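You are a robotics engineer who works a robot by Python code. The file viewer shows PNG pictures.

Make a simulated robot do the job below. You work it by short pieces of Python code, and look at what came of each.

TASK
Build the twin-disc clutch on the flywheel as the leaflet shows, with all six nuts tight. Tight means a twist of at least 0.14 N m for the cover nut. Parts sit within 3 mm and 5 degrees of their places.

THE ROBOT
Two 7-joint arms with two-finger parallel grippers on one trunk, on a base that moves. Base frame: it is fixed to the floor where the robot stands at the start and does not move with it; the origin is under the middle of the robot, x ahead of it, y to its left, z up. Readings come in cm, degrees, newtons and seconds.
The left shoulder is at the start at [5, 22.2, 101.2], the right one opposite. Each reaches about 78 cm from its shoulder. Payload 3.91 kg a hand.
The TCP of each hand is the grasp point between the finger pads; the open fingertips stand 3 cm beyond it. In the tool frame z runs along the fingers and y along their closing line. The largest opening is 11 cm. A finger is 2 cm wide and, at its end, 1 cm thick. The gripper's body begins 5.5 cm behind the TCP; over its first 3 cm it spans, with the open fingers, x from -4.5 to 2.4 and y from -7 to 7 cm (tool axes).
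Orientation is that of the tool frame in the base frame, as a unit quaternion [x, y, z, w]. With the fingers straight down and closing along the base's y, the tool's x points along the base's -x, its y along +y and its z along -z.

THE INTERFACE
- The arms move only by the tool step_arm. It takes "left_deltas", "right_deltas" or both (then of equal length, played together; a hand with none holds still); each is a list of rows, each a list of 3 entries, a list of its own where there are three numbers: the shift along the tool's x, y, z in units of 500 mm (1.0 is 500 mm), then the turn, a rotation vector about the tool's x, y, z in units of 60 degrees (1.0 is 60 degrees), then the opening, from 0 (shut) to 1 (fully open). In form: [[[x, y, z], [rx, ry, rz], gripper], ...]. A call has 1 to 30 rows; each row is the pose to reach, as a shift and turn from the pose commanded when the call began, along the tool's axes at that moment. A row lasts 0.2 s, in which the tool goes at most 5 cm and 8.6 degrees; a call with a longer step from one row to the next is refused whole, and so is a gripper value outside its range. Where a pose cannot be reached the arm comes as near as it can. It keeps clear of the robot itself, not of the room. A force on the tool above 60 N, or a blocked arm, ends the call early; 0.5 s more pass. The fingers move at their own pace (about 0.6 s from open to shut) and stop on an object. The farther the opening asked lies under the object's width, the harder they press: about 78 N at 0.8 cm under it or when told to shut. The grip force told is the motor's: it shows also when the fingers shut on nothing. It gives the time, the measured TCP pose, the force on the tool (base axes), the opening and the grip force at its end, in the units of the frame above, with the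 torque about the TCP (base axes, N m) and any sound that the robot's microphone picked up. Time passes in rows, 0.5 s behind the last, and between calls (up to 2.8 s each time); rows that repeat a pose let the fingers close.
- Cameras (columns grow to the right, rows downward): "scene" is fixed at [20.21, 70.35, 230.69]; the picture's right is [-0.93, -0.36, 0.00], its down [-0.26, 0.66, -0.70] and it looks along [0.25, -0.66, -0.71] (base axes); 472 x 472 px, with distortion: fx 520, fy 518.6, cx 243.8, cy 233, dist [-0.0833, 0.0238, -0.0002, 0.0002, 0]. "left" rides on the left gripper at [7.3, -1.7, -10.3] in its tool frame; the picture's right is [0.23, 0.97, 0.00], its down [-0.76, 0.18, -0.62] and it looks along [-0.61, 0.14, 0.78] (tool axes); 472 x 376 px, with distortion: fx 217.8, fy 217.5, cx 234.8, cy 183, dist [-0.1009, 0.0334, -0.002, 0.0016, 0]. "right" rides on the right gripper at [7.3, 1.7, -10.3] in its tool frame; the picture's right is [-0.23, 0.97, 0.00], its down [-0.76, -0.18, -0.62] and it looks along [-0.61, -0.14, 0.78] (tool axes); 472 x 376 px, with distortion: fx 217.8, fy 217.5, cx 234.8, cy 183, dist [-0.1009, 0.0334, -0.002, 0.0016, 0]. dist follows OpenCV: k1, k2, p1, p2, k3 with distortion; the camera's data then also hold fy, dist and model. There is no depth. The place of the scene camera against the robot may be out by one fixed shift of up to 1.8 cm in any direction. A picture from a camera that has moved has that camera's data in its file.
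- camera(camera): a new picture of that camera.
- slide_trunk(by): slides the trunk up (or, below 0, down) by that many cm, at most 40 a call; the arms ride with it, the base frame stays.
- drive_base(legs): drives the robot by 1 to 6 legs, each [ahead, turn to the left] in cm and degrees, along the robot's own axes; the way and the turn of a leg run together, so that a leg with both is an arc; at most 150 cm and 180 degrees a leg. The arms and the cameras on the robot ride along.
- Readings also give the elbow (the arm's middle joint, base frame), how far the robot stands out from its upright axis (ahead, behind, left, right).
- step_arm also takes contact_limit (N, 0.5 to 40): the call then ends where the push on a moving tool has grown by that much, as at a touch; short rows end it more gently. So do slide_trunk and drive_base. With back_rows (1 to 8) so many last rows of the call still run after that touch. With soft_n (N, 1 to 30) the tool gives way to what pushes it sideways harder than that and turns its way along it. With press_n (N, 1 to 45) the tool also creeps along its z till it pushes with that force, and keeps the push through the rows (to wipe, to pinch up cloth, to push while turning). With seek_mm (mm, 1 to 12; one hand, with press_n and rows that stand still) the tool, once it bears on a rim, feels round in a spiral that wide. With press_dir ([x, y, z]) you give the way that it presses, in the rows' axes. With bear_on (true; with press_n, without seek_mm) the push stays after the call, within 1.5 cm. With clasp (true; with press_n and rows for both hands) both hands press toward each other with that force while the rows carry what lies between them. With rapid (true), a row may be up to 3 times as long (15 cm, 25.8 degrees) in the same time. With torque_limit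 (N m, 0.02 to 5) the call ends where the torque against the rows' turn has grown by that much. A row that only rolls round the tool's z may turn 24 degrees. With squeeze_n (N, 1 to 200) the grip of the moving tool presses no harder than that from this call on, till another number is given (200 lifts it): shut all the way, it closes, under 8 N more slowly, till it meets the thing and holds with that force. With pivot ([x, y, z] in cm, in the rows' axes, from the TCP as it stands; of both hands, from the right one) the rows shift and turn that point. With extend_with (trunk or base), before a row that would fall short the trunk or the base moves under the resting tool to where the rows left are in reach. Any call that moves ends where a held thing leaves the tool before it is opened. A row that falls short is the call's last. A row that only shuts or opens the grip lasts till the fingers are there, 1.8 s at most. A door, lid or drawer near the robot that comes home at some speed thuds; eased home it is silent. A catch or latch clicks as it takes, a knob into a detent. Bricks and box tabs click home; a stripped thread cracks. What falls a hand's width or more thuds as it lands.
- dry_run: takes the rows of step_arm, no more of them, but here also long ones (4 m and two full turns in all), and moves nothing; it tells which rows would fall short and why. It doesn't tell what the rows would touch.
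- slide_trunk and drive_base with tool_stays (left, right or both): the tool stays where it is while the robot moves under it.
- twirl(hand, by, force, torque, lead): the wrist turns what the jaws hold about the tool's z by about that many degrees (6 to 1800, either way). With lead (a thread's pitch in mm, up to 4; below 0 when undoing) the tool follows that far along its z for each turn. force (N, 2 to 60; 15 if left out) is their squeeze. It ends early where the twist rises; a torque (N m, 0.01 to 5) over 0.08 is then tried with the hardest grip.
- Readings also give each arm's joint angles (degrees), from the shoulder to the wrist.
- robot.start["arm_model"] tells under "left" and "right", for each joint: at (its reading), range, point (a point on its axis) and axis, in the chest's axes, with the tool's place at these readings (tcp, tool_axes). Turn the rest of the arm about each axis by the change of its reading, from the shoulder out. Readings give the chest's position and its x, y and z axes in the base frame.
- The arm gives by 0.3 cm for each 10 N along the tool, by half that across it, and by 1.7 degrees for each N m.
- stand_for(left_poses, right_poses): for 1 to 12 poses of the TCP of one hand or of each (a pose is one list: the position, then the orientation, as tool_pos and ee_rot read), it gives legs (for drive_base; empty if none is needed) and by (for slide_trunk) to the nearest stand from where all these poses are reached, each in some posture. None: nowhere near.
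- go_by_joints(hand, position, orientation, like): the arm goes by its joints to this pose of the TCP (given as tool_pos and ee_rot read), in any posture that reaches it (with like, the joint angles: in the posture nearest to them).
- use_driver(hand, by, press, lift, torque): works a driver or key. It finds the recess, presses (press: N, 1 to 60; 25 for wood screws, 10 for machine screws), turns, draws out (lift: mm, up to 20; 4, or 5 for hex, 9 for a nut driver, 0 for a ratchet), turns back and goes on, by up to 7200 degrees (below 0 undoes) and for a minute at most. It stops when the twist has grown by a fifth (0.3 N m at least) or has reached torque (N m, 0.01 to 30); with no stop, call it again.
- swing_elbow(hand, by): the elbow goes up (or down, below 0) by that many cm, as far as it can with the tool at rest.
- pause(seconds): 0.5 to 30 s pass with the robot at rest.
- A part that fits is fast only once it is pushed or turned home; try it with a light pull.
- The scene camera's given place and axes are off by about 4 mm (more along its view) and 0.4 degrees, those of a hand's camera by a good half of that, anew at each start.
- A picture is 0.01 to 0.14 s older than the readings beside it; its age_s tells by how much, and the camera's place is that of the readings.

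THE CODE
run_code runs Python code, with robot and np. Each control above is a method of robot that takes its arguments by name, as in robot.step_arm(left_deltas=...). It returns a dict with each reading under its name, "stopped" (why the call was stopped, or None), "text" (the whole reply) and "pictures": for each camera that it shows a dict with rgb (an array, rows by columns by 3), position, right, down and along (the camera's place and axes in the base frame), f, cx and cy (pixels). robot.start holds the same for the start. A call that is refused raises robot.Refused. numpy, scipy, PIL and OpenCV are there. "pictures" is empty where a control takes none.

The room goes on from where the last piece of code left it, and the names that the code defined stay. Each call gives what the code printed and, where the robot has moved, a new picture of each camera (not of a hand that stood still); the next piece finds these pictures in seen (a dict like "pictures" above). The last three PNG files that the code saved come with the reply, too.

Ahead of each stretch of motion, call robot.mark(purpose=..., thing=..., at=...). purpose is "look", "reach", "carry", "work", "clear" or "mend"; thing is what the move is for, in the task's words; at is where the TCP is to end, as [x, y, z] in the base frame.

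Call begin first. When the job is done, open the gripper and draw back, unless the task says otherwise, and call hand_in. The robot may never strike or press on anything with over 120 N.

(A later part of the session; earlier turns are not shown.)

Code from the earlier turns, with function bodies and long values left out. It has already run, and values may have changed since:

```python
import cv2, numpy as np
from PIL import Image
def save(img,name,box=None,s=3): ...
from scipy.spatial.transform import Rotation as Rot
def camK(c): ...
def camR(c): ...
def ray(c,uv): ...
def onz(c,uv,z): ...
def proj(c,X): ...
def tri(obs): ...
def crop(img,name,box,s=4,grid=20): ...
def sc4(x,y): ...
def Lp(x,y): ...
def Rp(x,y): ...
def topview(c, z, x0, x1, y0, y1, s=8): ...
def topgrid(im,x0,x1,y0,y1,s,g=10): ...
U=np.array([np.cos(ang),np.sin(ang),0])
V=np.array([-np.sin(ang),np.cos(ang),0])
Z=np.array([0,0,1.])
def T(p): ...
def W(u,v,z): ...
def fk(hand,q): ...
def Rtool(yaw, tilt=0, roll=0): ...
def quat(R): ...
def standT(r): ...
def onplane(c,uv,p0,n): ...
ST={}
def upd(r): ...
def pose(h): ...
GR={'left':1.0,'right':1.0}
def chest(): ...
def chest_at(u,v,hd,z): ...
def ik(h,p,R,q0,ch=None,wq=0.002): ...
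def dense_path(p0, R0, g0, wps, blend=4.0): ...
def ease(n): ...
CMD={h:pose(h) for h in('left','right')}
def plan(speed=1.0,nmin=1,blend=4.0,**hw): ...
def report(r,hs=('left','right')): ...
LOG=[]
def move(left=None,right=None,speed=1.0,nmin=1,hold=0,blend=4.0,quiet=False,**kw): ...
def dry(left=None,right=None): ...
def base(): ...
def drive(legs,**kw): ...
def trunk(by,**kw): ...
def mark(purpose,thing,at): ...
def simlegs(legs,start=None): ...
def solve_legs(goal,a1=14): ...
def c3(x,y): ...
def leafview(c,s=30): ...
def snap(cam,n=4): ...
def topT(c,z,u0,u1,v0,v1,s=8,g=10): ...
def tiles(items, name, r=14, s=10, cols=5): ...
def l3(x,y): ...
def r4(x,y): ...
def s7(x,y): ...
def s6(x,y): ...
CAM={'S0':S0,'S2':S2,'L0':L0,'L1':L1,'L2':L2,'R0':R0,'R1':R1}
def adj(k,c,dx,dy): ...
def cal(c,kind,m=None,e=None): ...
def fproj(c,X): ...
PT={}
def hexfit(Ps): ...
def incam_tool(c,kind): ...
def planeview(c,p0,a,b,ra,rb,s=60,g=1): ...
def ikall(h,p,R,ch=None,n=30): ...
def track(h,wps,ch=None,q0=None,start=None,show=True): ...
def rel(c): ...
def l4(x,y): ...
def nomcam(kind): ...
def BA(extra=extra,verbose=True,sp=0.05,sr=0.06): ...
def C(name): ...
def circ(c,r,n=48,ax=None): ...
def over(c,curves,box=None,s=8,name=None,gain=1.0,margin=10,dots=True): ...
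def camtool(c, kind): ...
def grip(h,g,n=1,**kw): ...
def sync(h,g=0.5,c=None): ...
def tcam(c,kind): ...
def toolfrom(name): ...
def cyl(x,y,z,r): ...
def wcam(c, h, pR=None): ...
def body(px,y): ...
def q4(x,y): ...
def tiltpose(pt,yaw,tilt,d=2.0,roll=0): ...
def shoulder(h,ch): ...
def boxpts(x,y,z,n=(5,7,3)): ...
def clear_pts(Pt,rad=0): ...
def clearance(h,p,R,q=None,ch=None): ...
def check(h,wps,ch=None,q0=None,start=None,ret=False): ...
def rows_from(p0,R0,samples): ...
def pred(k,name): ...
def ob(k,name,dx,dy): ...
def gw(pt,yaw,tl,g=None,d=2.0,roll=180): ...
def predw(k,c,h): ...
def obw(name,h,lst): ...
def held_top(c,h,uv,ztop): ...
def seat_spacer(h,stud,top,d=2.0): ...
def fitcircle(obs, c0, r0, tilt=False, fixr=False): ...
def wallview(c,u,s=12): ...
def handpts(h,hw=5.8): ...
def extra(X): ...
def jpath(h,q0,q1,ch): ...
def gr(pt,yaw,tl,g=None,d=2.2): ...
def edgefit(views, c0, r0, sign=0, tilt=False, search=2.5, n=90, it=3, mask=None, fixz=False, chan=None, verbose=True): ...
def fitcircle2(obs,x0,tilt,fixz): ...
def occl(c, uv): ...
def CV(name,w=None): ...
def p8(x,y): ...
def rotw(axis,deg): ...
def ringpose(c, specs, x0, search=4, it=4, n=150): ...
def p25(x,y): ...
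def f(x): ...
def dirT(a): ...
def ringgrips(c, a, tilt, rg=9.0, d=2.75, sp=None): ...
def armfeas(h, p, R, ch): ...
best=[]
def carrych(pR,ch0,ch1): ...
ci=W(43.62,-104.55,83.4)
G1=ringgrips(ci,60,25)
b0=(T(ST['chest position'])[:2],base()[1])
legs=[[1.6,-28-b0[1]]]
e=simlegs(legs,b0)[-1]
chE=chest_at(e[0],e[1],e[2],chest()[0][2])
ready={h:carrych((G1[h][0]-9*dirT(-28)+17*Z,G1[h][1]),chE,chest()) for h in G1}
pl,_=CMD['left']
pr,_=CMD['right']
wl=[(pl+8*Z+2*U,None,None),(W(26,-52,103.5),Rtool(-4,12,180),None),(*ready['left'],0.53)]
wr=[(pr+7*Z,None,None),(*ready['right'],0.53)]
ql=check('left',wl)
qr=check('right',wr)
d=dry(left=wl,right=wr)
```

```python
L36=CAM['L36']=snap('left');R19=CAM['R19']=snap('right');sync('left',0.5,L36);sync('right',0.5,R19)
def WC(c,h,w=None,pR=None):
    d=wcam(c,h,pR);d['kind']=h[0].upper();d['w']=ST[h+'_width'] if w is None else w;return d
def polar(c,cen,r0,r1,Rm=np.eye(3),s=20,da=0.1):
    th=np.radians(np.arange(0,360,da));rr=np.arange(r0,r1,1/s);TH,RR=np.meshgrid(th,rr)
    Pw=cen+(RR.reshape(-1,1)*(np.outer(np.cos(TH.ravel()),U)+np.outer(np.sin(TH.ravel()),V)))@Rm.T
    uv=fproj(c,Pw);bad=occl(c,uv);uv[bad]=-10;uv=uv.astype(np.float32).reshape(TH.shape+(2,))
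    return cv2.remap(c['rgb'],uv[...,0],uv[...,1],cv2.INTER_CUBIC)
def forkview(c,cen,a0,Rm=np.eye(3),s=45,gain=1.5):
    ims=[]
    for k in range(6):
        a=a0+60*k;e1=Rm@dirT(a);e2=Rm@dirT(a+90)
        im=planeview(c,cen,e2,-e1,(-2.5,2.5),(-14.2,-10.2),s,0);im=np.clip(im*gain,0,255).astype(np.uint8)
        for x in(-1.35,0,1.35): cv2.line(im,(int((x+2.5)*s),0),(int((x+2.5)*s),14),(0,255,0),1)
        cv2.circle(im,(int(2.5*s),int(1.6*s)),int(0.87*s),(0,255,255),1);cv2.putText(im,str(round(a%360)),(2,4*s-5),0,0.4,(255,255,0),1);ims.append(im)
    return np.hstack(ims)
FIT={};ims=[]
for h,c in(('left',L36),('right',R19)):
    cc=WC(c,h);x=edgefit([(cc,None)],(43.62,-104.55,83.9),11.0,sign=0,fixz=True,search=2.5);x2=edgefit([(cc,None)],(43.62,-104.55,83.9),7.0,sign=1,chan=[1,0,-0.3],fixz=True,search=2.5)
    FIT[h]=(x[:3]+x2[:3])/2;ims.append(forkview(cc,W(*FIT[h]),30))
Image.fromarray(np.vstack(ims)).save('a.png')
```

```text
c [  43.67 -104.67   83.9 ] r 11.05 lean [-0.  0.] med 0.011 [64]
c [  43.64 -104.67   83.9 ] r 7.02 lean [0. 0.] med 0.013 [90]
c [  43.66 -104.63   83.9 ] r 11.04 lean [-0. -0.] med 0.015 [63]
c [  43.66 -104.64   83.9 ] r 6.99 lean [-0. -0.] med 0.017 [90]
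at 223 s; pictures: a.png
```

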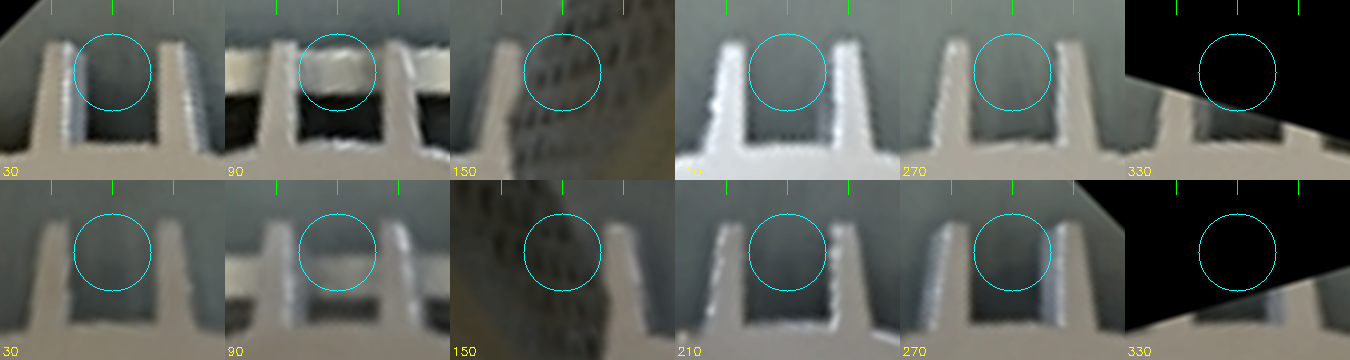

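```python
G1={h:ringgrips(W(FIT[h][0],FIT[h][1],83.42),60,25,rg=8.97,d=2.75)[h] for h in FIT}
mark('reach','intermediate plate',G1['right'][0])
r=move(**{h:[(G1[h][0]+8*Z-1.5*dirT(-30),G1[h][1],0.48),(G1[h][0]+2.2*Z,G1[h][1],0.48)] for h in G1},speed=0.85)
L37=snap('left');R20=snap('right');sync('left',0.5,L37);sync('right',0.5,R20)
ims=[]
for h,c in(('left',L37),('right',R20)):
    cc=WC(c,h);x,cv=ringpose(cc,[(11.0,0,0,None,(0,360)),(7.0,0,1,[1,0,-0.3],(0,360))],(*FIT[h][:2],83.92,0,0),search=3);FIT[h]=x[:3]
    ims.append(over(cc,cv,box=(0,0,472,220),s=3,gain=1.4))
Image.fromarray(np.vstack(ims)).save('a.png')
```

```text
t=225.0 stopped=None
 left: T[ 47.06 -96.26  88.  ] F[-1.0, -0.2, -0.4] Tq[0.0, -0.02, -0.01] w5.34 gf0.0 q[76.8, 6.9, -80.9, 40.2, -117.9, 63.6, 34.5] elb[ 24.47 -68.24 108.23] err[-0.05  0.08 -0.11] [0.07 0.13 0.07]
 right: T[  38.28 -111.77   88.24] F[0.6, 0.2, -0.1] Tq[0.0, 0.02, -0.03] w5.34 gf0.2 q[79.4, 5.5, -88.2, 41.1, -114.5, 63.7, 43.0] elb[   2.85 -110.08  109.64] err[0.12 0.02 0.13] [0.02 0.28 0.03]
 left joints allow a turn about the tool's z of: [210.0, -140.0]
 right joints allow a turn about the tool's z of: [130.0, -210.0]
 stops so far: 1
 chest [-16.9  -73.61 114.97]
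centre [  43.67 -104.62   84.11] lean deg [ 0.01 -0.07] med px 0.20 [77, 101]
centre [  43.62 -104.59   84.  ] lean deg [ 0.13 -0.22] med px 0.21 [74, 103]
at 225 s; pictures: scene, right, left, a.png
```

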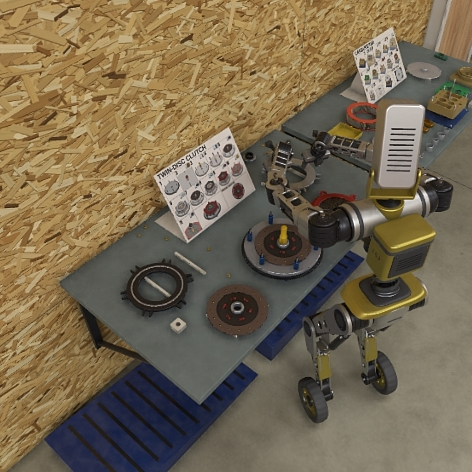

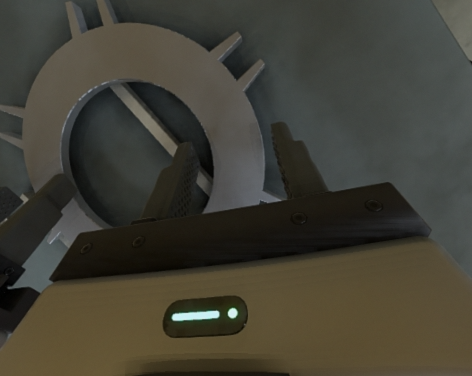

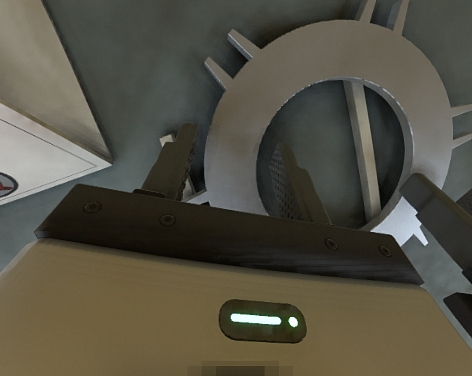

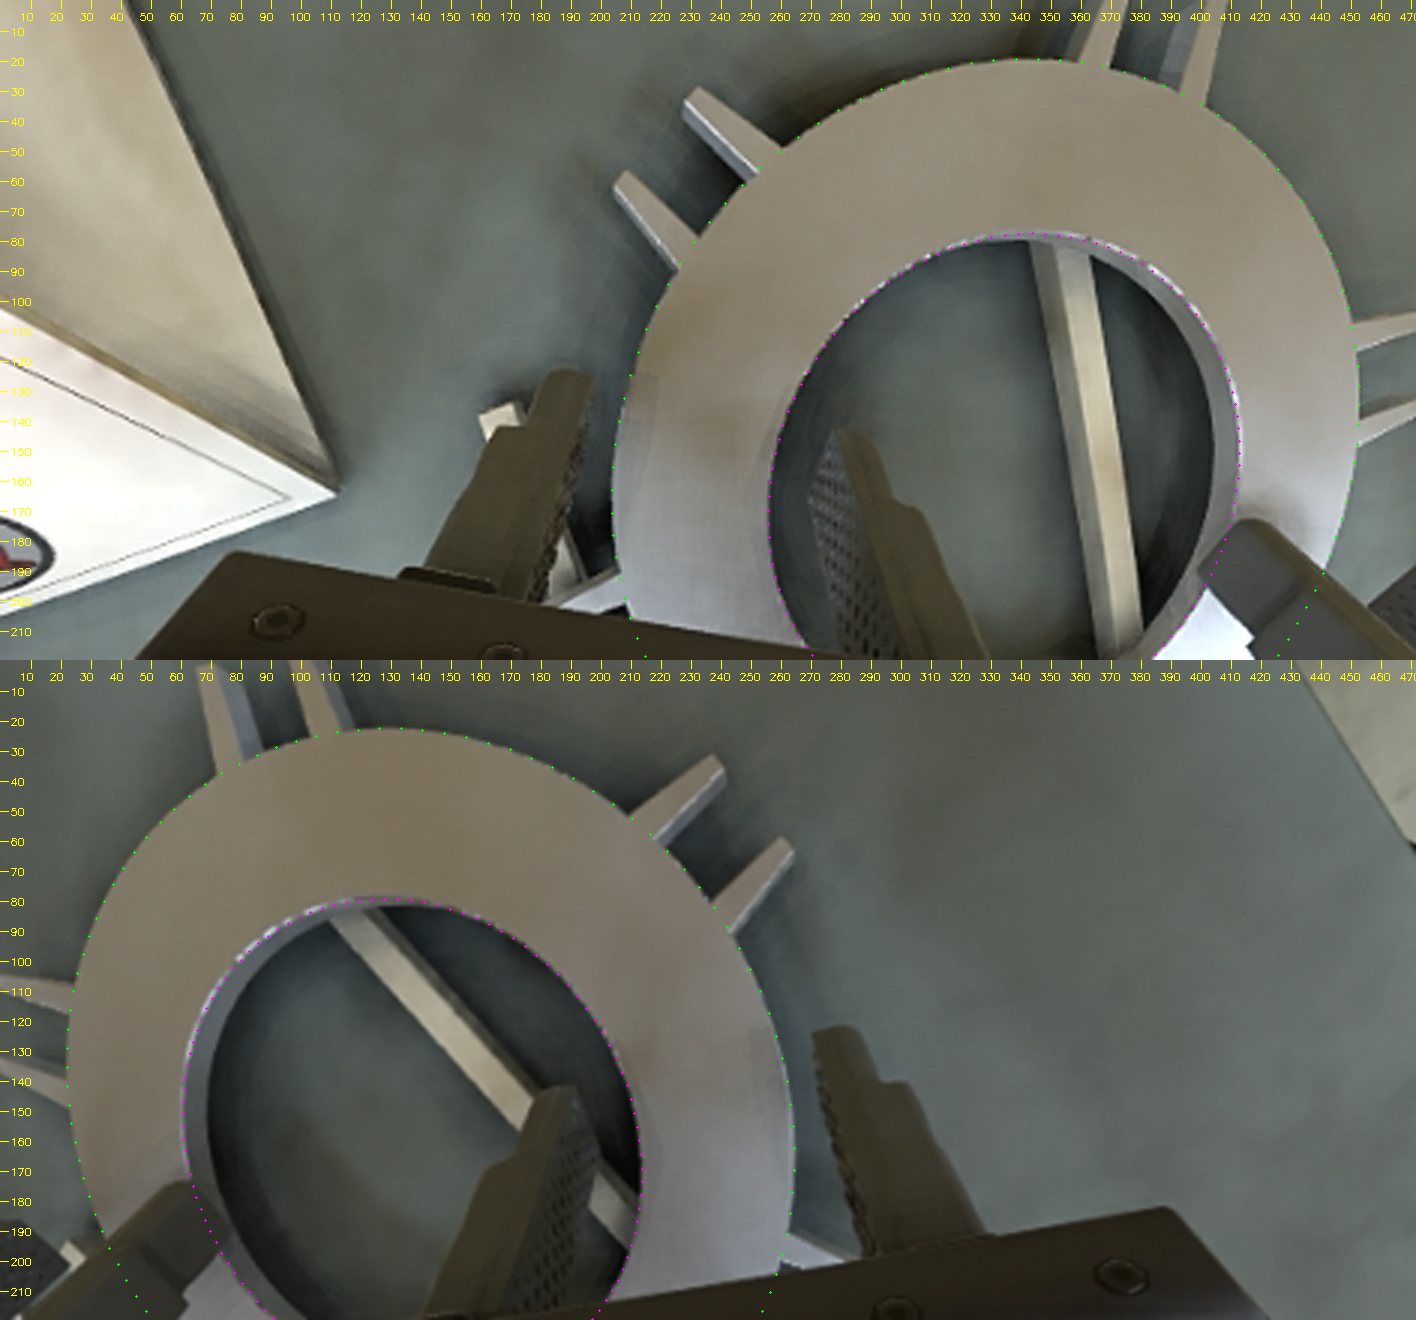

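```python
G1={h:ringgrips(W(FIT[h][0],FIT[h][1],z),60,25,rg=8.97,d=2.75)[h] for h,z in(('left',83.5),('right',83.4))}
r=move(**{h:[(*G1[h],None)] for h in G1},nmin=5,contact_limit=4)
def grip2(g,**kw):
    r=upd(robot.step_arm(left_deltas=[[[0,0,0],[0,0,0],float(g)]],right_deltas=[[[0,0,0],[0,0,0],float(g)]],**kw));GR['left']=GR['right']=g;LOG.append(r['text']);report(r);return r
if not r['stopped']:
    r=grip2(0,squeeze_n=200)
    L38=snap('left');R21=snap('right');sync('left',0.4,L38);sync('right',0.4,R21)
```

```text
t=226.5 stopped=None
 left: T[ 47.23 -96.28  86.05] F[0.9, -0.2, -0.2] Tq[0.0, 0.02, 0.01] w5.34 gf0.0 q[75.1, 5.2, -81.2, 36.5, -118.1, 61.0, 33.1] elb[ 24.03 -68.89 107.5 ] err[ 0.07 -0.03  0.06] [0.07 0.13 0.07]
 right: T[  38.1  -111.65   85.95] F[0.1, -1.0, -0.3] Tq[-0.01, 0.04, 0.03] w5.34 gf0.1 q[77.2, 4.7, -88.7, 39.2, -115.3, 61.0, 43.3] elb[   2.68 -109.37  108.27] err[0.02 0.13 0.06] [ 0.22 -0.21 -0.12]
 left joints allow a turn about the tool's z of: [200.0, -140.0]
 right joints allow a turn about the tool's z of: [130.0, -210.0]
 stops so far: 1
 chest [-16.91 -73.62 114.97]
t=227.7 stopped=None
 left: T[ 47.23 -96.31  86.03] F[-0.2, -0.6, -0.2] Tq[-0.02, 0.0, 0.31] w4.0 gf77.8 q[75.2, 5.0, -81.3, 36.3, -118.3, 61.0, 33.9] elb[ 23.6  -69.01 107.56] err[ 0.06 -0.06  0.04] [-0.04  0.11  0.57]
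 right: T[  38.08 -111.65   85.95] F[0.4, 0.0, 0.4] Tq[0.05, 0.03, -0.3] w4.04 gf77.9 q[77.2, 4.7, -88.7, 39.2, -115.3, 61.1, 43.6] elb[   2.68 -109.37  108.27] err[-0.    0.14  0.06] [ 0.3  -0.15 -0.38]
 left_mean force: [-0.19, -0.16, 0.37]
 right_mean force: [0.01, 0.51, 0.2]
 left joints allow a turn about the tool's z of: [200.0, -140.0]
 right joints allow a turn about the tool's z of: [130.0, -210.0]
 stops so far: 1
 chest [-16.9  -73.61 114.97]
at 228 s; pictures: scene, right, left
```

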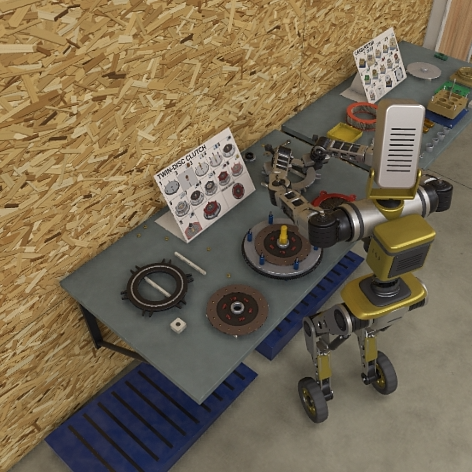

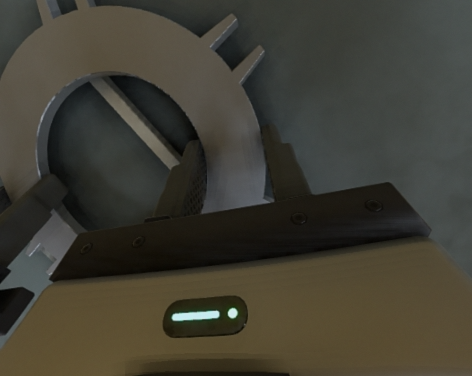

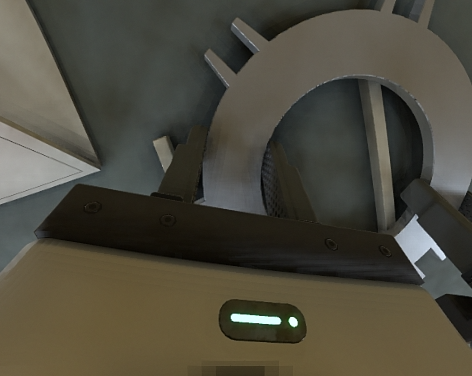

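```python
OBJ={}
def hold_obj(c): OBJ['c']=np.array(c,float);OBJ['R']=np.eye(3)
def move2(wps,speed=0.6,nmin=1,hold=0,blend=4.0,quiet=False,dryrun=False,**kw):
    # wps: (centre, total rotation matrix of the object); both hands ride rigidly with it
    c0,R0_=OBJ['c'],OBJ['R'];at,S=dense_path(c0,R0_,0,[(c,R,None) for c,R in wps],blend)
    n=nmin
    while ease(n)[1]<S/speed: n+=1
    st={h:CMD[h] for h in CMD};os_=[at(S*x)[:2] for x in ease(n)[0]];os_+=[os_[-1]]*hold;n+=hold
    sm={h:[(c+R@R0_.T@(st[h][0]-c0),R@R0_.T@st[h][1],GR[h]) for c,R in os_] for h in st}
    if dryrun:
        idx=np.unique(np.linspace(0,n-1,min(n,30)).round().astype(int))
        r=robot.dry_run(**{h+'_deltas':rows_from(*CMD[h],[sm[h][i] for i in idx]) for h in sm});print(n,'rows;',r['text']);return r
    i=0
    while i<n:
        k=min(30,n-i)
        r=upd(robot.step_arm(**{h+'_deltas':rows_from(*CMD[h],sm[h][i:i+k]) for h in sm},**kw));LOG.append(r['text'])
        for h in sm: CMD[h]=sm[h][i+k-1][:2]
        OBJ['c'],OBJ['R']=os_[i+k-1]
        if r['stopped']:
            dz=np.mean([pose(h)[0]-CMD[h][0] for h in sm],0);OBJ['c']=OBJ['c']+dz
            for h in sm: CMD[h]=(CMD[h][0]+dz,CMD[h][1])
            break
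        i+=k
    if not quiet: report(r)
    return r
def drive2(legs,**kw):
    ch0=chest();cm=dict(CMD);r=drive(legs,**kw);ch1=chest()
    OBJ['c'],OBJ['R']=carrych((OBJ['c'],OBJ['R']),ch0,ch1)
    for h in cm:
        CMD[h]=carrych(cm[h],ch0,ch1);print(h,pose(h)[0]-CMD[h][0])
    return r
hold_obj(W(43.65,-104.6,83.95))
mark('carry','intermediate plate',W(23,-72.7,90.7))
r=move2([(OBJ['c']+3.2*Z,np.eye(3))],nmin=5,hold=2)
L39=snap('left');R22=snap('right')
ims=[]
for h,c in(('left',L39),('right',R22)):
    cc=WC(c,h);x,cv=ringpose(cc,[(11.0,0,0,None,(0,360)),(7.0,0,1,[1,0,-0.3],(0,360))],(*T(OBJ['c']),0,0),search=4)
    ims.append(over(cc,cv,box=(0,0,472,220),s=2.5,gain=1.4))
Image.fromarray(np.vstack(ims)).save('a.png')
```

```text
t=229.3 stopped=None
 left: T[ 47.25 -96.39  89.08] F[-1.2, -0.6, -9.0] Tq[-0.03, 0.11, 0.38] w4.0 gf77.1 q[77.9, 7.1, -80.7, 40.8, -117.5, 65.0, 35.2] elb[ 24.59 -68.09 109.09] err[ 0.05 -0.15 -0.15] [0.08 0.39 0.4 ]
 right: T[  38.12 -111.7    89.02] F[1.4, 1.3, -10.2] Tq[0.08, 0.1, -0.32] w4.04 gf77.7 q[80.3, 6.5, -88.1, 43.4, -114.5, 65.1, 44.8] elb[   2.53 -110.29  110.12] err[ 0.01  0.05 -0.06] [ 0.2   0.38 -0.43]
 left_mean force: [-0.74, -1.58, -9.02]
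 right_mean force: [1.14, 1.72, -9.95]
 left joints allow a turn about the tool's z of: [210.0, -140.0]
 right joints allow a turn about the tool's z of: [130.0, -220.0]
 stops so far: 1
 chest [-16.76 -73.63 114.93]
centre [  43.5  -104.49   87.28] lean deg [ 0.21 -0.01] med px 0.27 [51, 75]
centre [  43.63 -104.58   87.24] lean deg [ 0.13 -0.25] med px 0.24 [52, 77]
at 229 s; pictures: scene, right, left, a.png
```

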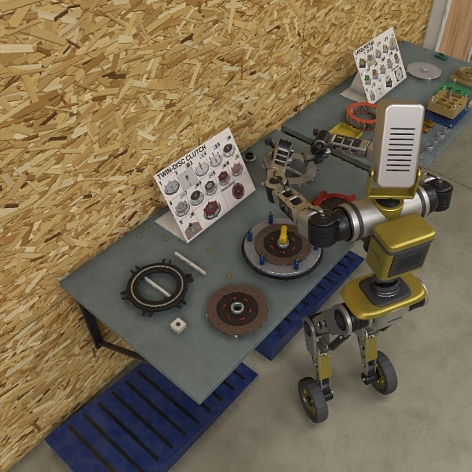

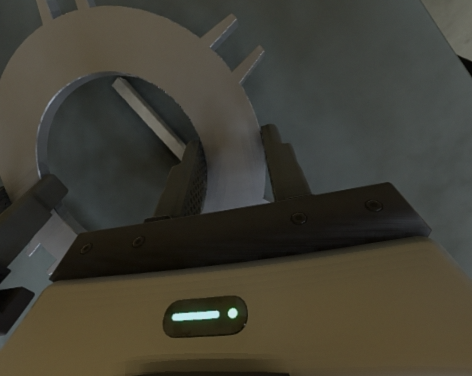

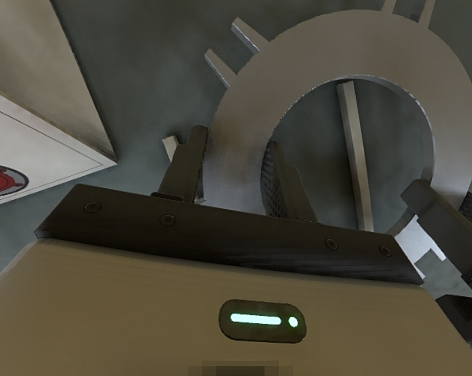

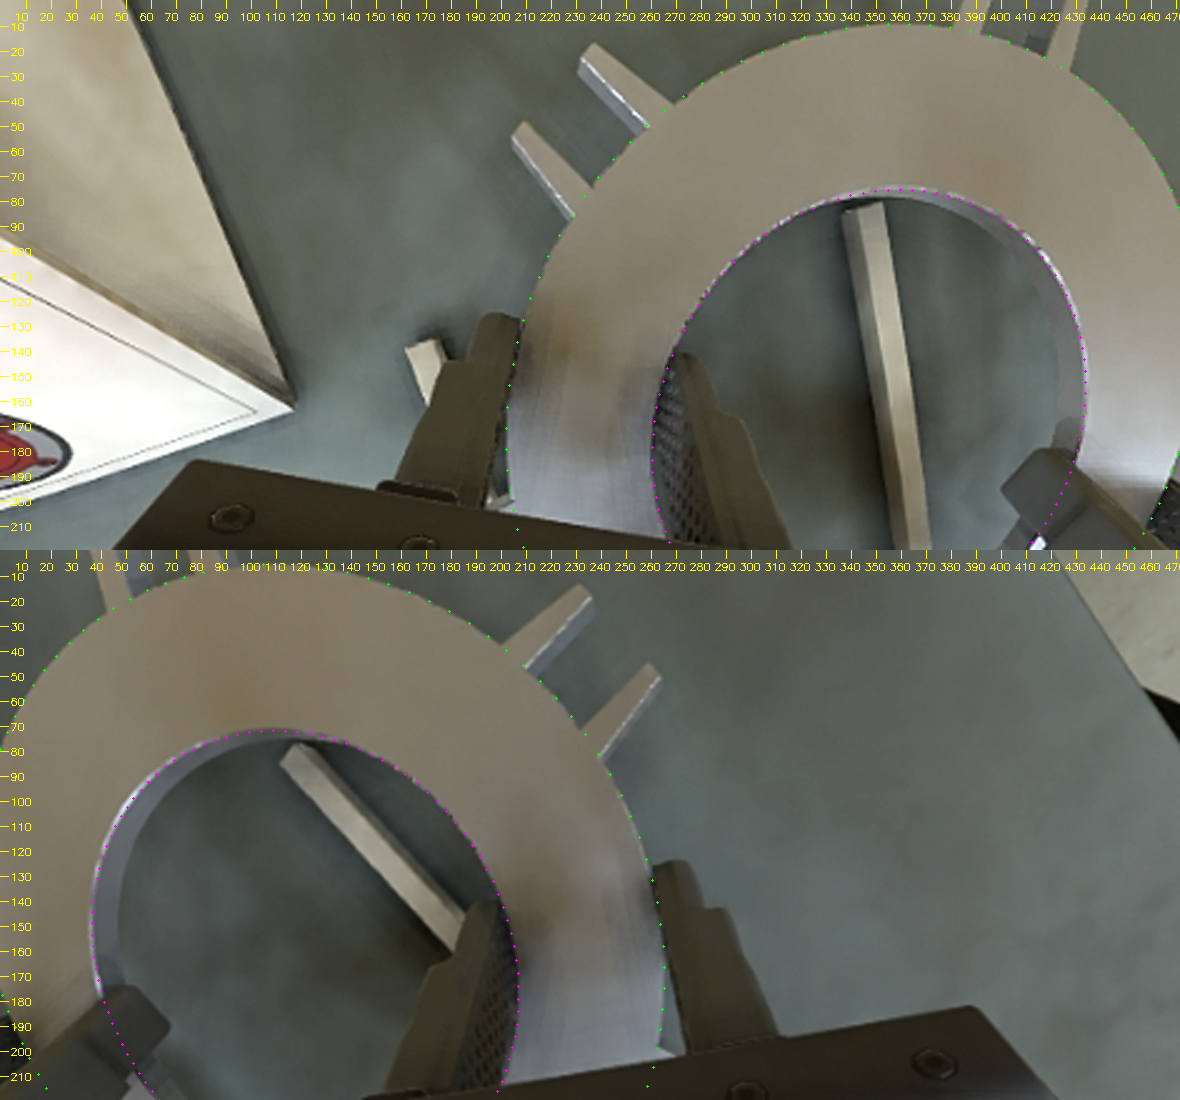

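```python
b0=(T(ST['chest position'])[:2],base()[1]);legs=[[-2.0,14-b0[1]]];e=simlegs(legs,b0)[-1];print(e)
chP=chest_at(e[0],e[1],e[2],chest()[0][2])
cH,RH=carrych((np.r_[PT['bore'][:2],99.6],rotw(Z,59.5)),chP,chest());print(T(cH))
wp=[(OBJ['c']+7*Z-3*dirT(-28),np.eye(3)),(W(30,-97,99.6),rotw(Z,8)),(cH,RH)]
d=move2(wp,dryrun=True)
if 'every row' in d['text']:
    r=move2(wp,speed=0.6)
    if not r['stopped']:
        r=drive2(legs)
        L40=CAM['L40']=snap('left');R23=CAM['R23']=snap('right')
        print(T(OBJ['c']),np.degrees(Rot.from_matrix(OBJ['R']).as_rotvec()))
```

```text
[-18.7 -73.4  14. ]
[ 16.62 -92.04  99.52]
15 rows; every row is in reach
t=232.8 stopped=None
 left: T[ 17.46 -83.07 101.54] F[-1.3, -4.7, -11.3] Tq[0.15, 0.17, 0.51] w4.0 gf77.3 q[99.7, 26.5, -89.9, 130.5, -102.1, 100.1, 118.7] elb[ 27.08 -58.53 119.7 ] err[ 0.04 -0.05 -0.06] [0.15 0.2  0.6 ]
 right: T[  13.49 -100.52  101.47] F[2.1, 4.7, -8.8] Tq[0.1, -0.09, -0.45] w4.04 gf78.0 q[91.1, 41.4, -82.8, 129.1, -108.2, 88.0, 72.6] elb[ -10.16 -122.52  115.52] err[-0.05  0.04  0.02] [ 0.02 -0.12 -0.6 ]
 left joints allow a turn about the tool's z of: [290.0, -60.0]
 right joints allow a turn about the tool's z of: [110.0, -250.0]
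 stops so far: 1
 chest [-16.74 -73.67 115.16]
t=235.2 stopped=None
 left: T[ 13.2  -57.5  101.52] F[0.6, -3.9, -11.0] Tq[-0.05, 0.23, 0.49] w4.0 gf77.2 q[99.7, 26.6, -89.9, 130.6, -102.1, 100.1, 118.6] elb[  4.34 -32.76 119.41] err[0. 0. 0.] [0. 0. 0.]
 right: T[ 21.75 -73.21 101.49] F[-1.7, 4.0, -9.6] Tq[0.12, 0.02, -0.48] w4.04 gf77.9 q[91.0, 41.3, -82.8, 129.1, -108.2, 88.0, 72.7] elb[  18.64 -105.44  115.72] err[0. 0. 0.] [0. 0. 0.]
 stops so far: 1
 chest [-18.8  -73.3  115.03]
base (array([-18.39, -73.47]), np.float64(13.891629977988384))
left [0.27 0.03 0.05]
right [0.07 0.03 0.18]
[ 18.34 -64.87  99.38] [ 0.08  0.11 59.46]
at 235 s; pictures: scene, right, left
```

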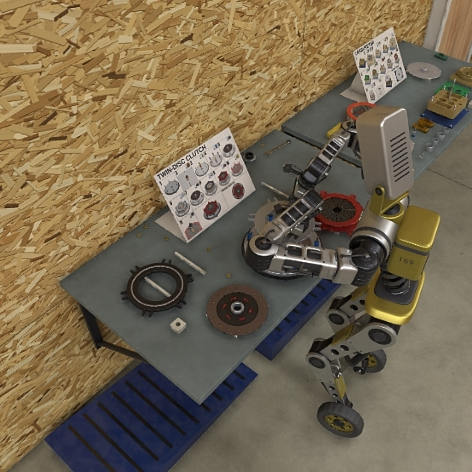

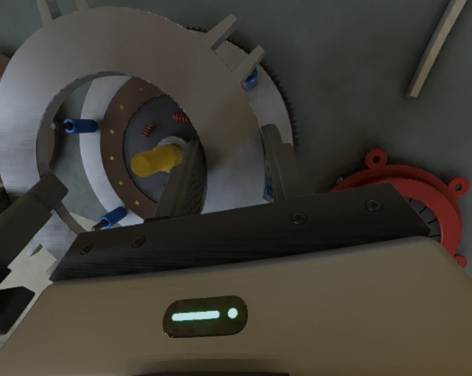

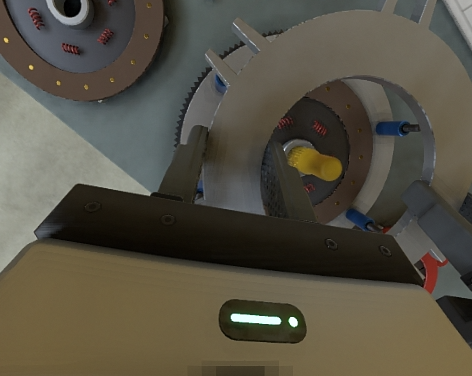

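```python
def platefit(cs,specs,a0,name='a.png',gain=1.5):
    ims=[];out={}
    for h,c in cs:
        cc=WC(c,h);x,cv=ringpose(cc,specs,(*T(OBJ['c']),0,0),search=4);out[h]=x
        ims.append(forkview(cc,W(*x[:3]),a0,Rot.from_rotvec(x[3]*V-x[4]*U).as_matrix(),gain=gain))
    Image.fromarray(np.vstack(ims)).save(name);return out
SPI=[(11.0,0,0,None,(0,360)),(7.0,0,1,[1,0,-0.3],(0,360))]
F2=platefit((('left',L40),('right',R23)),SPI,29.7)
tiles([(k,L40,predw(k,L40,'left')) for k in('tC','tD','tA')]+[(k,R23,predw(k,R23,'right')) for k in('tA','tF','tC')],'b.png',r=10,s=11,cols=6)
```

```text
centre [ 18.19 -64.96  99.49] lean deg [0.2  0.28] med px 0.31 [51, 75]
centre [ 18.34 -64.78  99.53] lean deg [1.32 0.64] med px 0.35 [54, 76]
at 235 s; pictures: a.png, b.png
```

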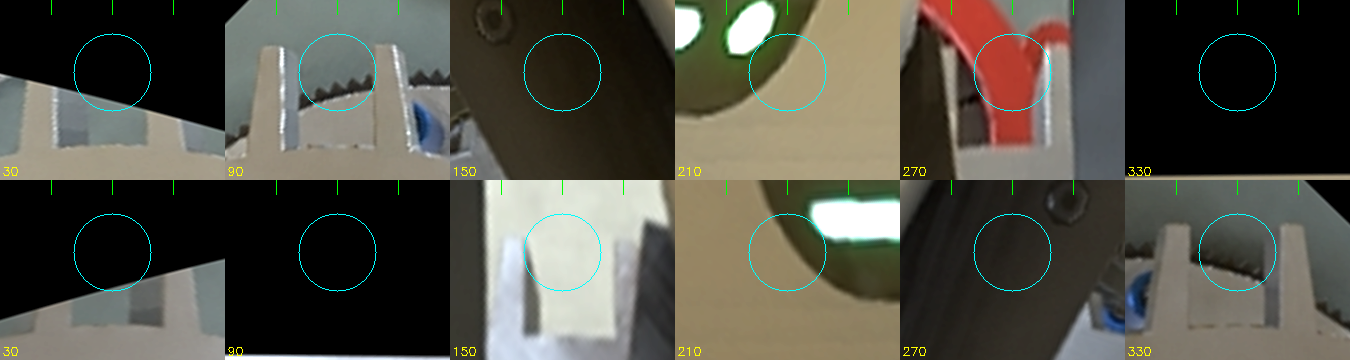

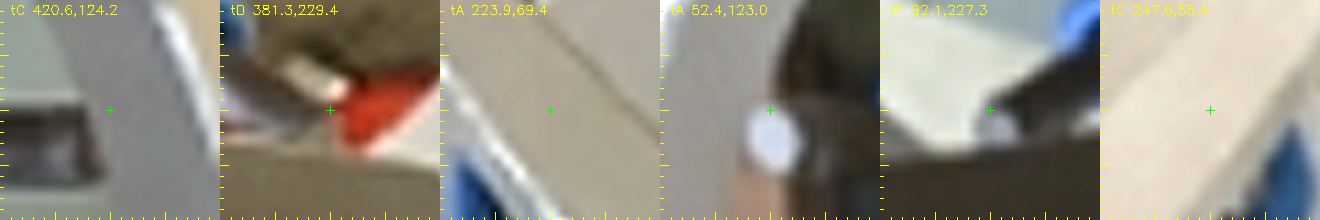

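```python
def sync2(cs,g=0.7):
    ds=[]
    for h,c in cs:
        p=(pose(h)[0]+camtool(c,h[0].upper())[0])/2;ds.append(p-CMD[h][0])
    d=g*np.mean(ds,0);OBJ['c']=OBJ['c']+d
    for h in CMD: CMD[h]=(CMD[h][0]+d,CMD[h][1])
    print('sync2',d)
sync2((('left',L40),('right',R23)),1.0)
bo=PT['bore']
r=move2([(np.r_[bo[:2],95],OBJ['R']),(np.r_[bo[:2],92.8],OBJ['R'])],speed=0.45)
L41=snap('left');R24=snap('right')
F2=platefit((('left',L41),('right',R24)),SPI,29.7)
```

```text
sync2 [0.19 0.04 0.08]
t=237.1 stopped=None
 left: T[ 13.07 -57.77  94.85] F[-0.4, 1.1, -7.1] Tq[-0.17, 0.16, -0.05] w4.0 gf76.6 q[91.9, 25.7, -98.2, 130.8, -114.4, 96.2, 121.5] elb[  4.7  -33.17 115.74] err[-0.06 -0.05 -0.04] [-0.11  0.35  0.49]
 right: T[ 21.65 -73.53  95.01] F[1.3, -0.2, -11.1] Tq[-0.07, 0.03, -0.05] w4.04 gf78.1 q[82.7, 41.9, -88.8, 129.6, -120.4, 83.6, 74.4] elb[  18.52 -105.82  111.96] err[-0.26 -0.11  0.28] [-0.17 -0.02 -0.88]
 left joints allow a turn about the tool's z of: [300.0, -60.0]
 right joints allow a turn about the tool's z of: [120.0, -270.0]
 stops so far: 1
 chest [-18.83 -73.28 115.03]
centre [ 18.31 -65.04  92.9 ] lean deg [-0.08  0.48] med px 0.22 [49, 75]
centre [ 18.52 -64.84  92.93] lean deg [1.32 0.66] med px 0.29 [53, 78]
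at 237 s; pictures: scene, right, left, a.png
```

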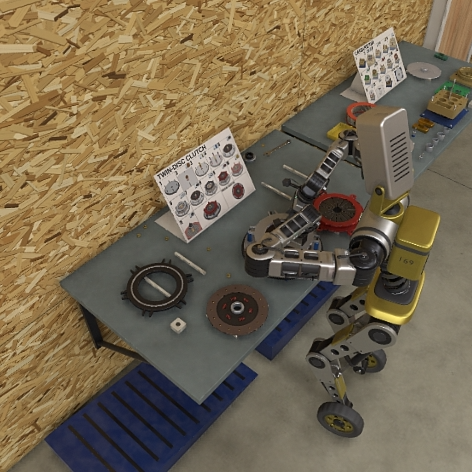

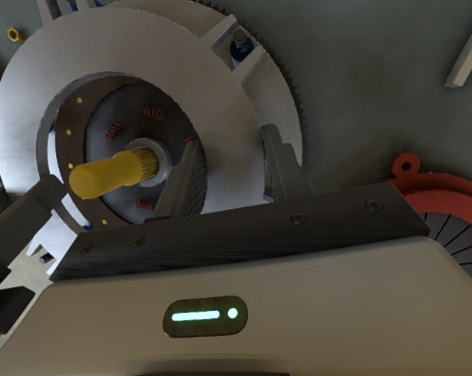

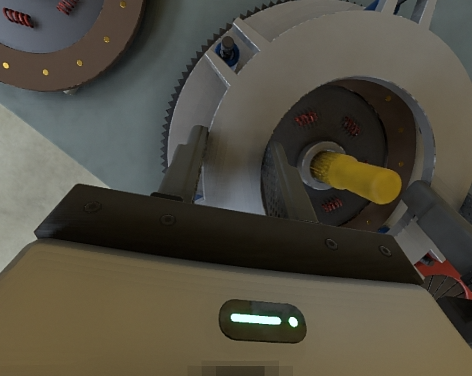

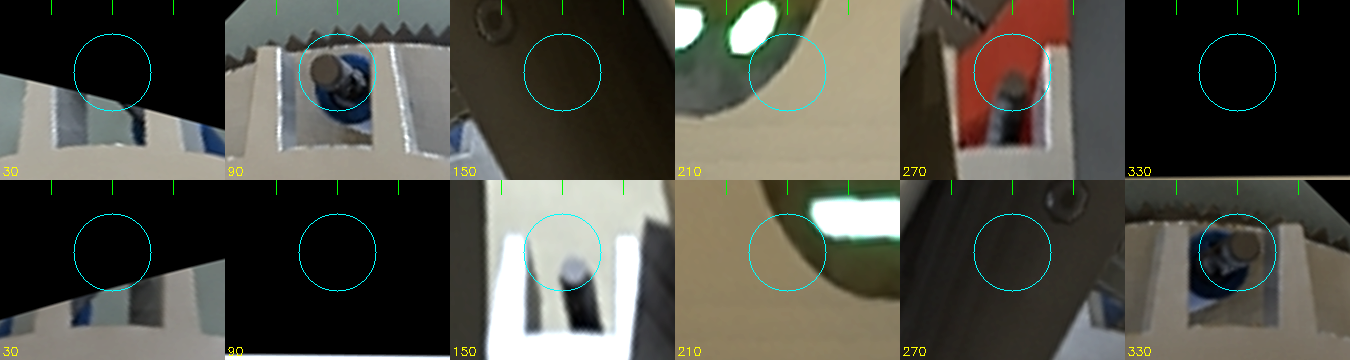

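```python
c=OBJ['c']+0.14*U;Rn=rotw(Z,0.5)@OBJ['R']
r=move2([(c-0.9*Z,Rn)],nmin=2,quiet=True)
r=move2([(c-4.7*Z,Rn)],nmin=12,contact_limit=7)
print(T(OBJ['c']))
```

```text
t=240.9 stopped=stopped in row 12 (left hand): the force on the tool changed by as much as was asked; the commanded pose now lies on the row's line, as far along as the tool got
 left: T[ 13.12 -57.73  90.72] F[-0.3, 0.3, -8.3] Tq[0.03, 0.19, 0.07] w4.0 gf76.3 q[87.1, 24.4, -103.7, 128.7, -122.3, 93.8, 123.6] elb[  5.16 -33.72 113.32] err[ 0.06  0.1  -0.07] [0.   0.22 0.61]
 right: T[ 21.94 -73.52  90.71] F[-0.6, 1.5, -9.6] Tq[-0.34, 0.0, -0.03] w4.04 gf78.2 q[78.0, 41.9, -93.5, 127.6, -128.2, 78.8, 74.5] elb[  18.09 -105.96  110.04] err[-0.06 -0.1   0.07] [ 0.04 -0.25 -0.64]
 left joints allow a turn about the tool's z of: [320.0, -60.0]
 right joints allow a turn about the tool's z of: [140.0, -280.0]
 stops so far: 1
 stopped in row 12 (left hand): the force on the tool changed by as much as was asked; the commanded pose now lies on the row's line, as far along as the tool got
 chest [-18.84 -73.33 115.18]
[ 18.54 -65.05  88.71]
at 241 s; pictures: scene, right, left
```

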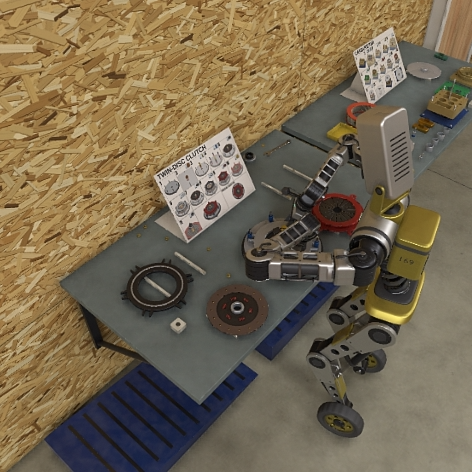

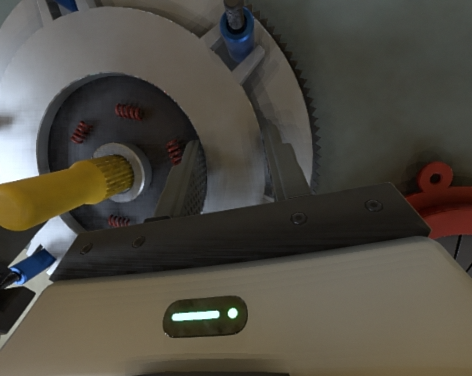

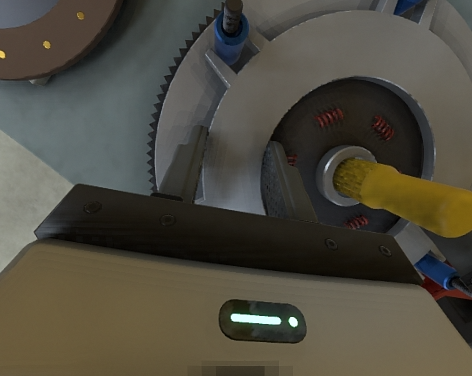

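```python
mark('clear','intermediate plate',CMD['right'][0]+12*Z)
r=grip2(0.45)
L42=snap('left');R25=snap('right');sync('left',0.7,L42);sync('right',0.7,R25)
x2=edgefit([(CV('L35',5.8),None),(CV('L40',4),None)],(13.6,-33.0,84.75),2.25,sign=-1)
h2=W(*x2[:3])
pl,Rl=CMD['left'];pr,Rr=CMD['right']
wl=[(pl+11*Z,None,None),(W(14,-42,101),Rtool(22,8,180),0.53),(np.r_[h2[:2],91.5],Rtool(15,0,180),0.53)]
wr=[(pr+11*Z,None,None),(W(24,-92,104),Rtool(25,22,180),0.48)]
check('left',wl);check('right',wr);d=dry(left=wl,right=wr)
mark('reach','clutch disc',np.r_[h2[:2],86.9])
if 'every row' in d['text']:
    r=move(left=wl,right=wr)
    L43=CAM['L43']=snap('left');sync('left',0.6,L43);R26=CAM['R26']=snap('right');sync('right',0.6,R26)
    cc=WC(L43,'left');x2=edgefit([(cc,None)],x2[:3],2.25,sign=-1,fixz=True);h2=W(*x2[:3])
    over(cc,[circ(h2,x2[3]),circ(h2,1.42)],s=8,name='a.png',margin=20,gain=1.3)
```

```text
t=242.1 stopped=None
 left: T[ 13.12 -57.74  90.71] F[-0.7, 0.4, -0.5] Tq[0.0, -0.01, 0.0] w4.99 gf0.1 q[87.0, 24.5, -103.7, 128.5, -122.4, 93.7, 123.4] elb[  5.16 -33.72 113.32] err[ 0.05  0.09 -0.08] [0.   0.22 0.61]
 right: T[ 21.88 -73.42  90.62] F[-1.9, -0.2, 2.7] Tq[0.05, -0.02, -0.01] w4.93 gf0.0 q[77.8, 41.8, -93.4, 127.5, -128.3, 78.7, 74.5] elb[  17.98 -105.64  110.19] err[-0.08  0.01 -0.02] [ 0.04 -0.25 -0.64]
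 left_mean force: [0.04, 0.08, -1.06]
 right_mean force: [-0.19, 0.23, -1.04]
 left joints allow a turn about the tool's z of: [320.0, -60.0]
 right joints allow a turn about the tool's z of: [140.0, -280.0]
 stops so far: 1
 chest [-18.78 -73.37 115.3 ]
c [ 13.6  -32.9   84.92] r 2.23 lean [ 0. -0.] med 0.025 [90, 44]
 end q [ 85.  67. -93. 108. -94.  83.  42.] elb [-13. -22. 114.] err 0.00 margin 13 {'tool': 3.8, 'tF': 3.9, 'tE': 6.4, 'tA': 9.5}
 end q [ 92.  81. -77. 133. -94.  84.  42.] elb [   5. -120.  116.] err 0.00 margin 9 {'tD': 3.6, 'tool': 3.8, 'tE': 6.2, 'tC': 9.4}
11 rows; every row is in reach
t=244.9 stopped=None
 left: T[ 13.62 -32.85  91.43] F[0.2, 0.5, 1.3] Tq[0.02, -0.03, 0.01] w5.8 gf0.1 q[83.2, 67.1, -90.9, 108.2, -95.1, 83.8, 42.6] elb[-12.74 -21.41 113.57] err[ 0.04  0.04 -0.07] [ 0.11 -0.23  0.14]
 right: T[ 23.93 -91.96 103.98] F[0.2, 0.6, 0.4] Tq[0.02, 0.01, 0.03] w5.23 gf0.0 q[89.5, 81.2, -74.6, 133.4, -94.3, 84.1, 41.7] elb[   4.69 -120.47  115.6 ] err[-0.05  0.06 -0.02] [ 0.31 -0.04 -0.06]
 left joints allow a turn about the tool's z of: [210.0, -130.0]
 right joints allow a turn about the tool's z of: [130.0, -210.0]
 stops so far: 1
 chest [-18.85 -73.28 115.39]
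c [ 13.75 -32.92  84.92] r 2.25 lean [0. 0.] med 0.018 [90]
at 245 s; pictures: scene, right, left, a.png
```

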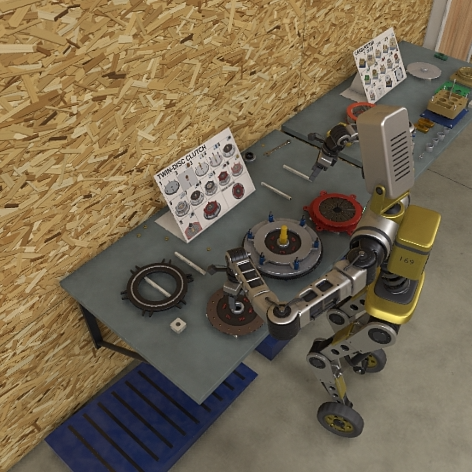

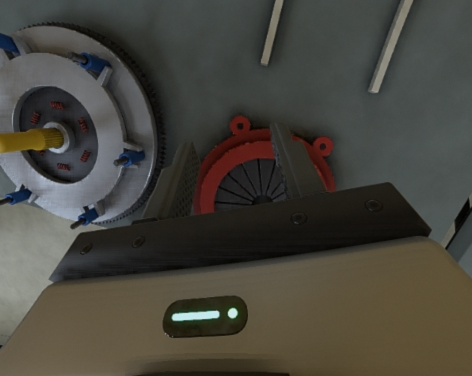

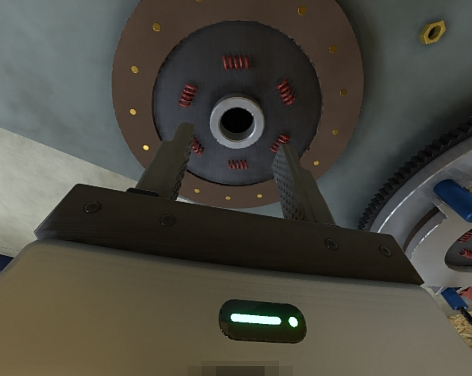

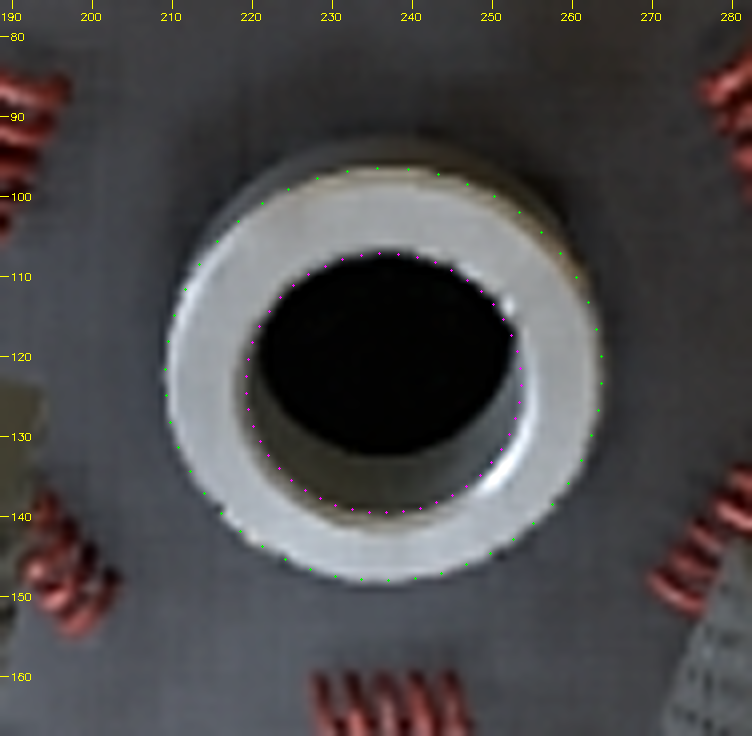

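```python
r=move(left=[(np.r_[h2[:2],86.95],None,None)],speed=0.5,quiet=True)
r=grip('left',0,squeeze_n=70)
mark('carry','clutch disc',np.r_[bo[:2],92.7])
p,_=CMD['left']
wp=[(p+7*Z,None,None),(W(14.5,-37,101),None,None),(W(17.5,-52,103),Rtool(0,0,180),None),(np.r_[bo[:2],102.8],Rtool(-10,0,180),None)]
check('left',wp+[(np.r_[bo[:2],92.5],None,None)]);d=dry(left=wp+[(np.r_[bo[:2],92.5],None,None)])
if 'every row' in d['text']:
    r=move(left=wp,speed=0.7)
    L44=snap('left');sync('left',0.7,L44)
    p,R=CMD['left'];hh=p+2.15*R[:,2]
    over(wcam(L44,'left'),[circ(hh,2.25),circ(hh,1.42),circ(np.r_[bo[:2],96.1],1.05)],s=9,name='a.png',margin=15,gain=1.3)
```

```text
t=246.7 stopped=None
 left: T[ 13.61 -32.98  86.83] F[0.3, 0.5, 0.3] Tq[-0.01, -0.01, -0.03] w4.58 gf44.1 q[79.1, 65.1, -94.9, 105.7, -98.8, 77.1, 43.0] elb[-11.97 -21.87 112.52] err[-0.16 -0.01 -0.12] [0.05 0.02 0.07]
 left_mean force: [0.31, 0.57, -0.15]
 right_mean force: [0.1, 0.52, -0.05]
 left joints allow a turn about the tool's z of: [210.0, -130.0]
 stops so far: 1
 chest [-18.85 -73.23 115.44]
 end q [ 87.  14. -94. 100. -94.  86.  62.] elb [  8. -38. 114.] err 0.00 margin 18 {'tool': 1.8, 'tE': 7.0, 'tD': 7.7, 'tA': 7.7}
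14 rows; every row is in reach
t=250.4 stopped=None
 left: T[ 18.62 -64.93 102.82] F[0.0, 1.4, -10.4] Tq[0.01, 0.01, 0.01] w4.58 gf69.5 q[97.4, 14.1, -86.1, 99.1, -81.8, 94.4, 61.6] elb[  7.67 -38.28 119.14] err[ 0.12 -0.01  0.02] [-0.05  0.25 -0.16]
 left joints allow a turn about the tool's z of: [230.0, -110.0]
 stops so far: 1
 chest [-18.84 -73.2  115.39]
at 250 s; pictures: scene, left, a.png
```

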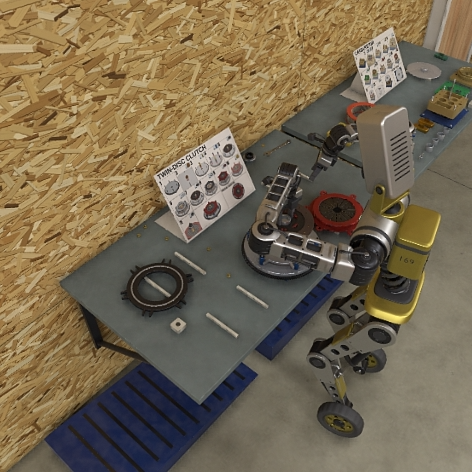

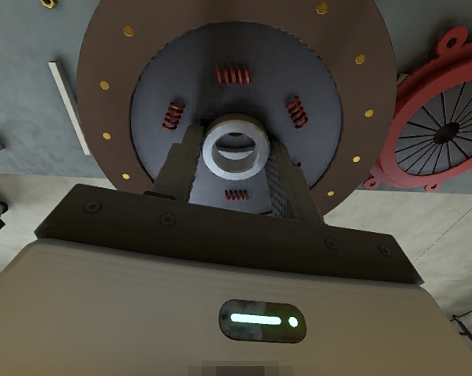

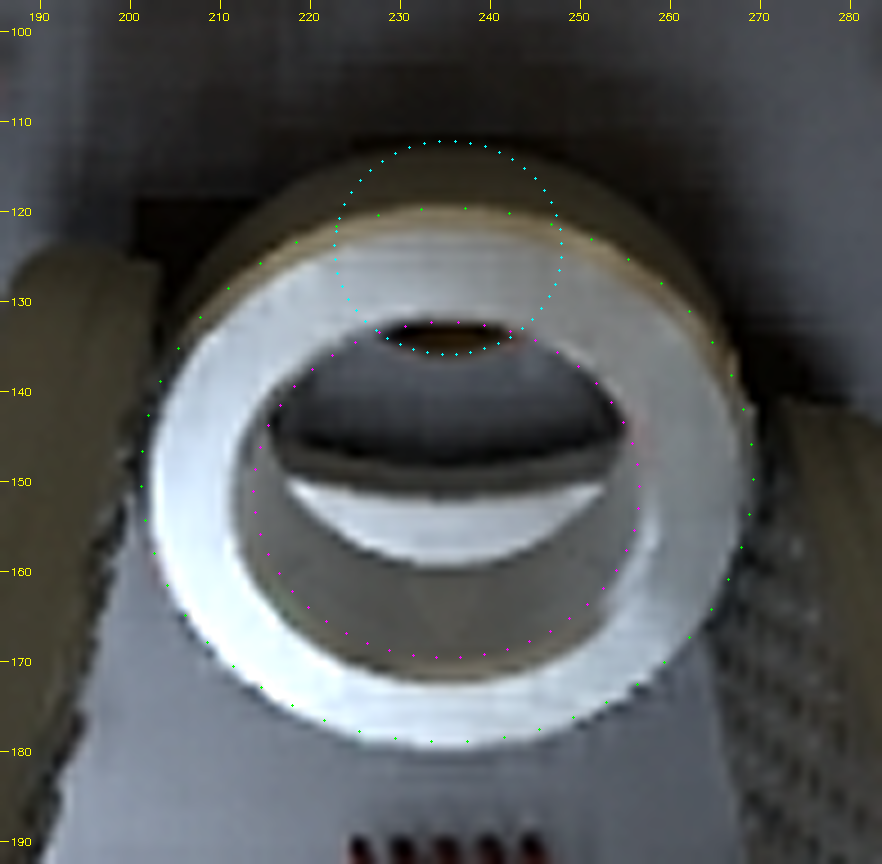

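```python
r=move(left=[(np.r_[bo[:2],101],None,None),(np.r_[bo[:2],97.5],None,None)],speed=0.5,quiet=True)
r=move(left=[(np.r_[bo[:2],91.9],None,None)],nmin=12,contact_limit=9)
```

```text
t=254.6 stopped=stopped in row 12 (left hand): the force on the tool changed by as much as was asked; the commanded pose now lies on the row's line, as far along as the tool got
 left: T[ 18.46 -65.    92.45] F[0.8, 0.7, -8.2] Tq[0.09, -0.05, 0.01] w4.58 gf69.8 q[87.6, 14.0, -94.7, 100.0, -93.2, 85.4, 62.2] elb[  8.01 -38.4  114.  ] err[0. 0. 0.] [0. 0. 0.]
 left joints allow a turn about the tool's z of: [230.0, -110.0]
 stops so far: 1
 stopped in row 12 (left hand): the force on the tool changed by as much as was asked; the commanded pose now lies on the row's line, as far along as the tool got
 chest [-18.84 -73.22 115.39]
at 255 s; pictures: scene, left
```

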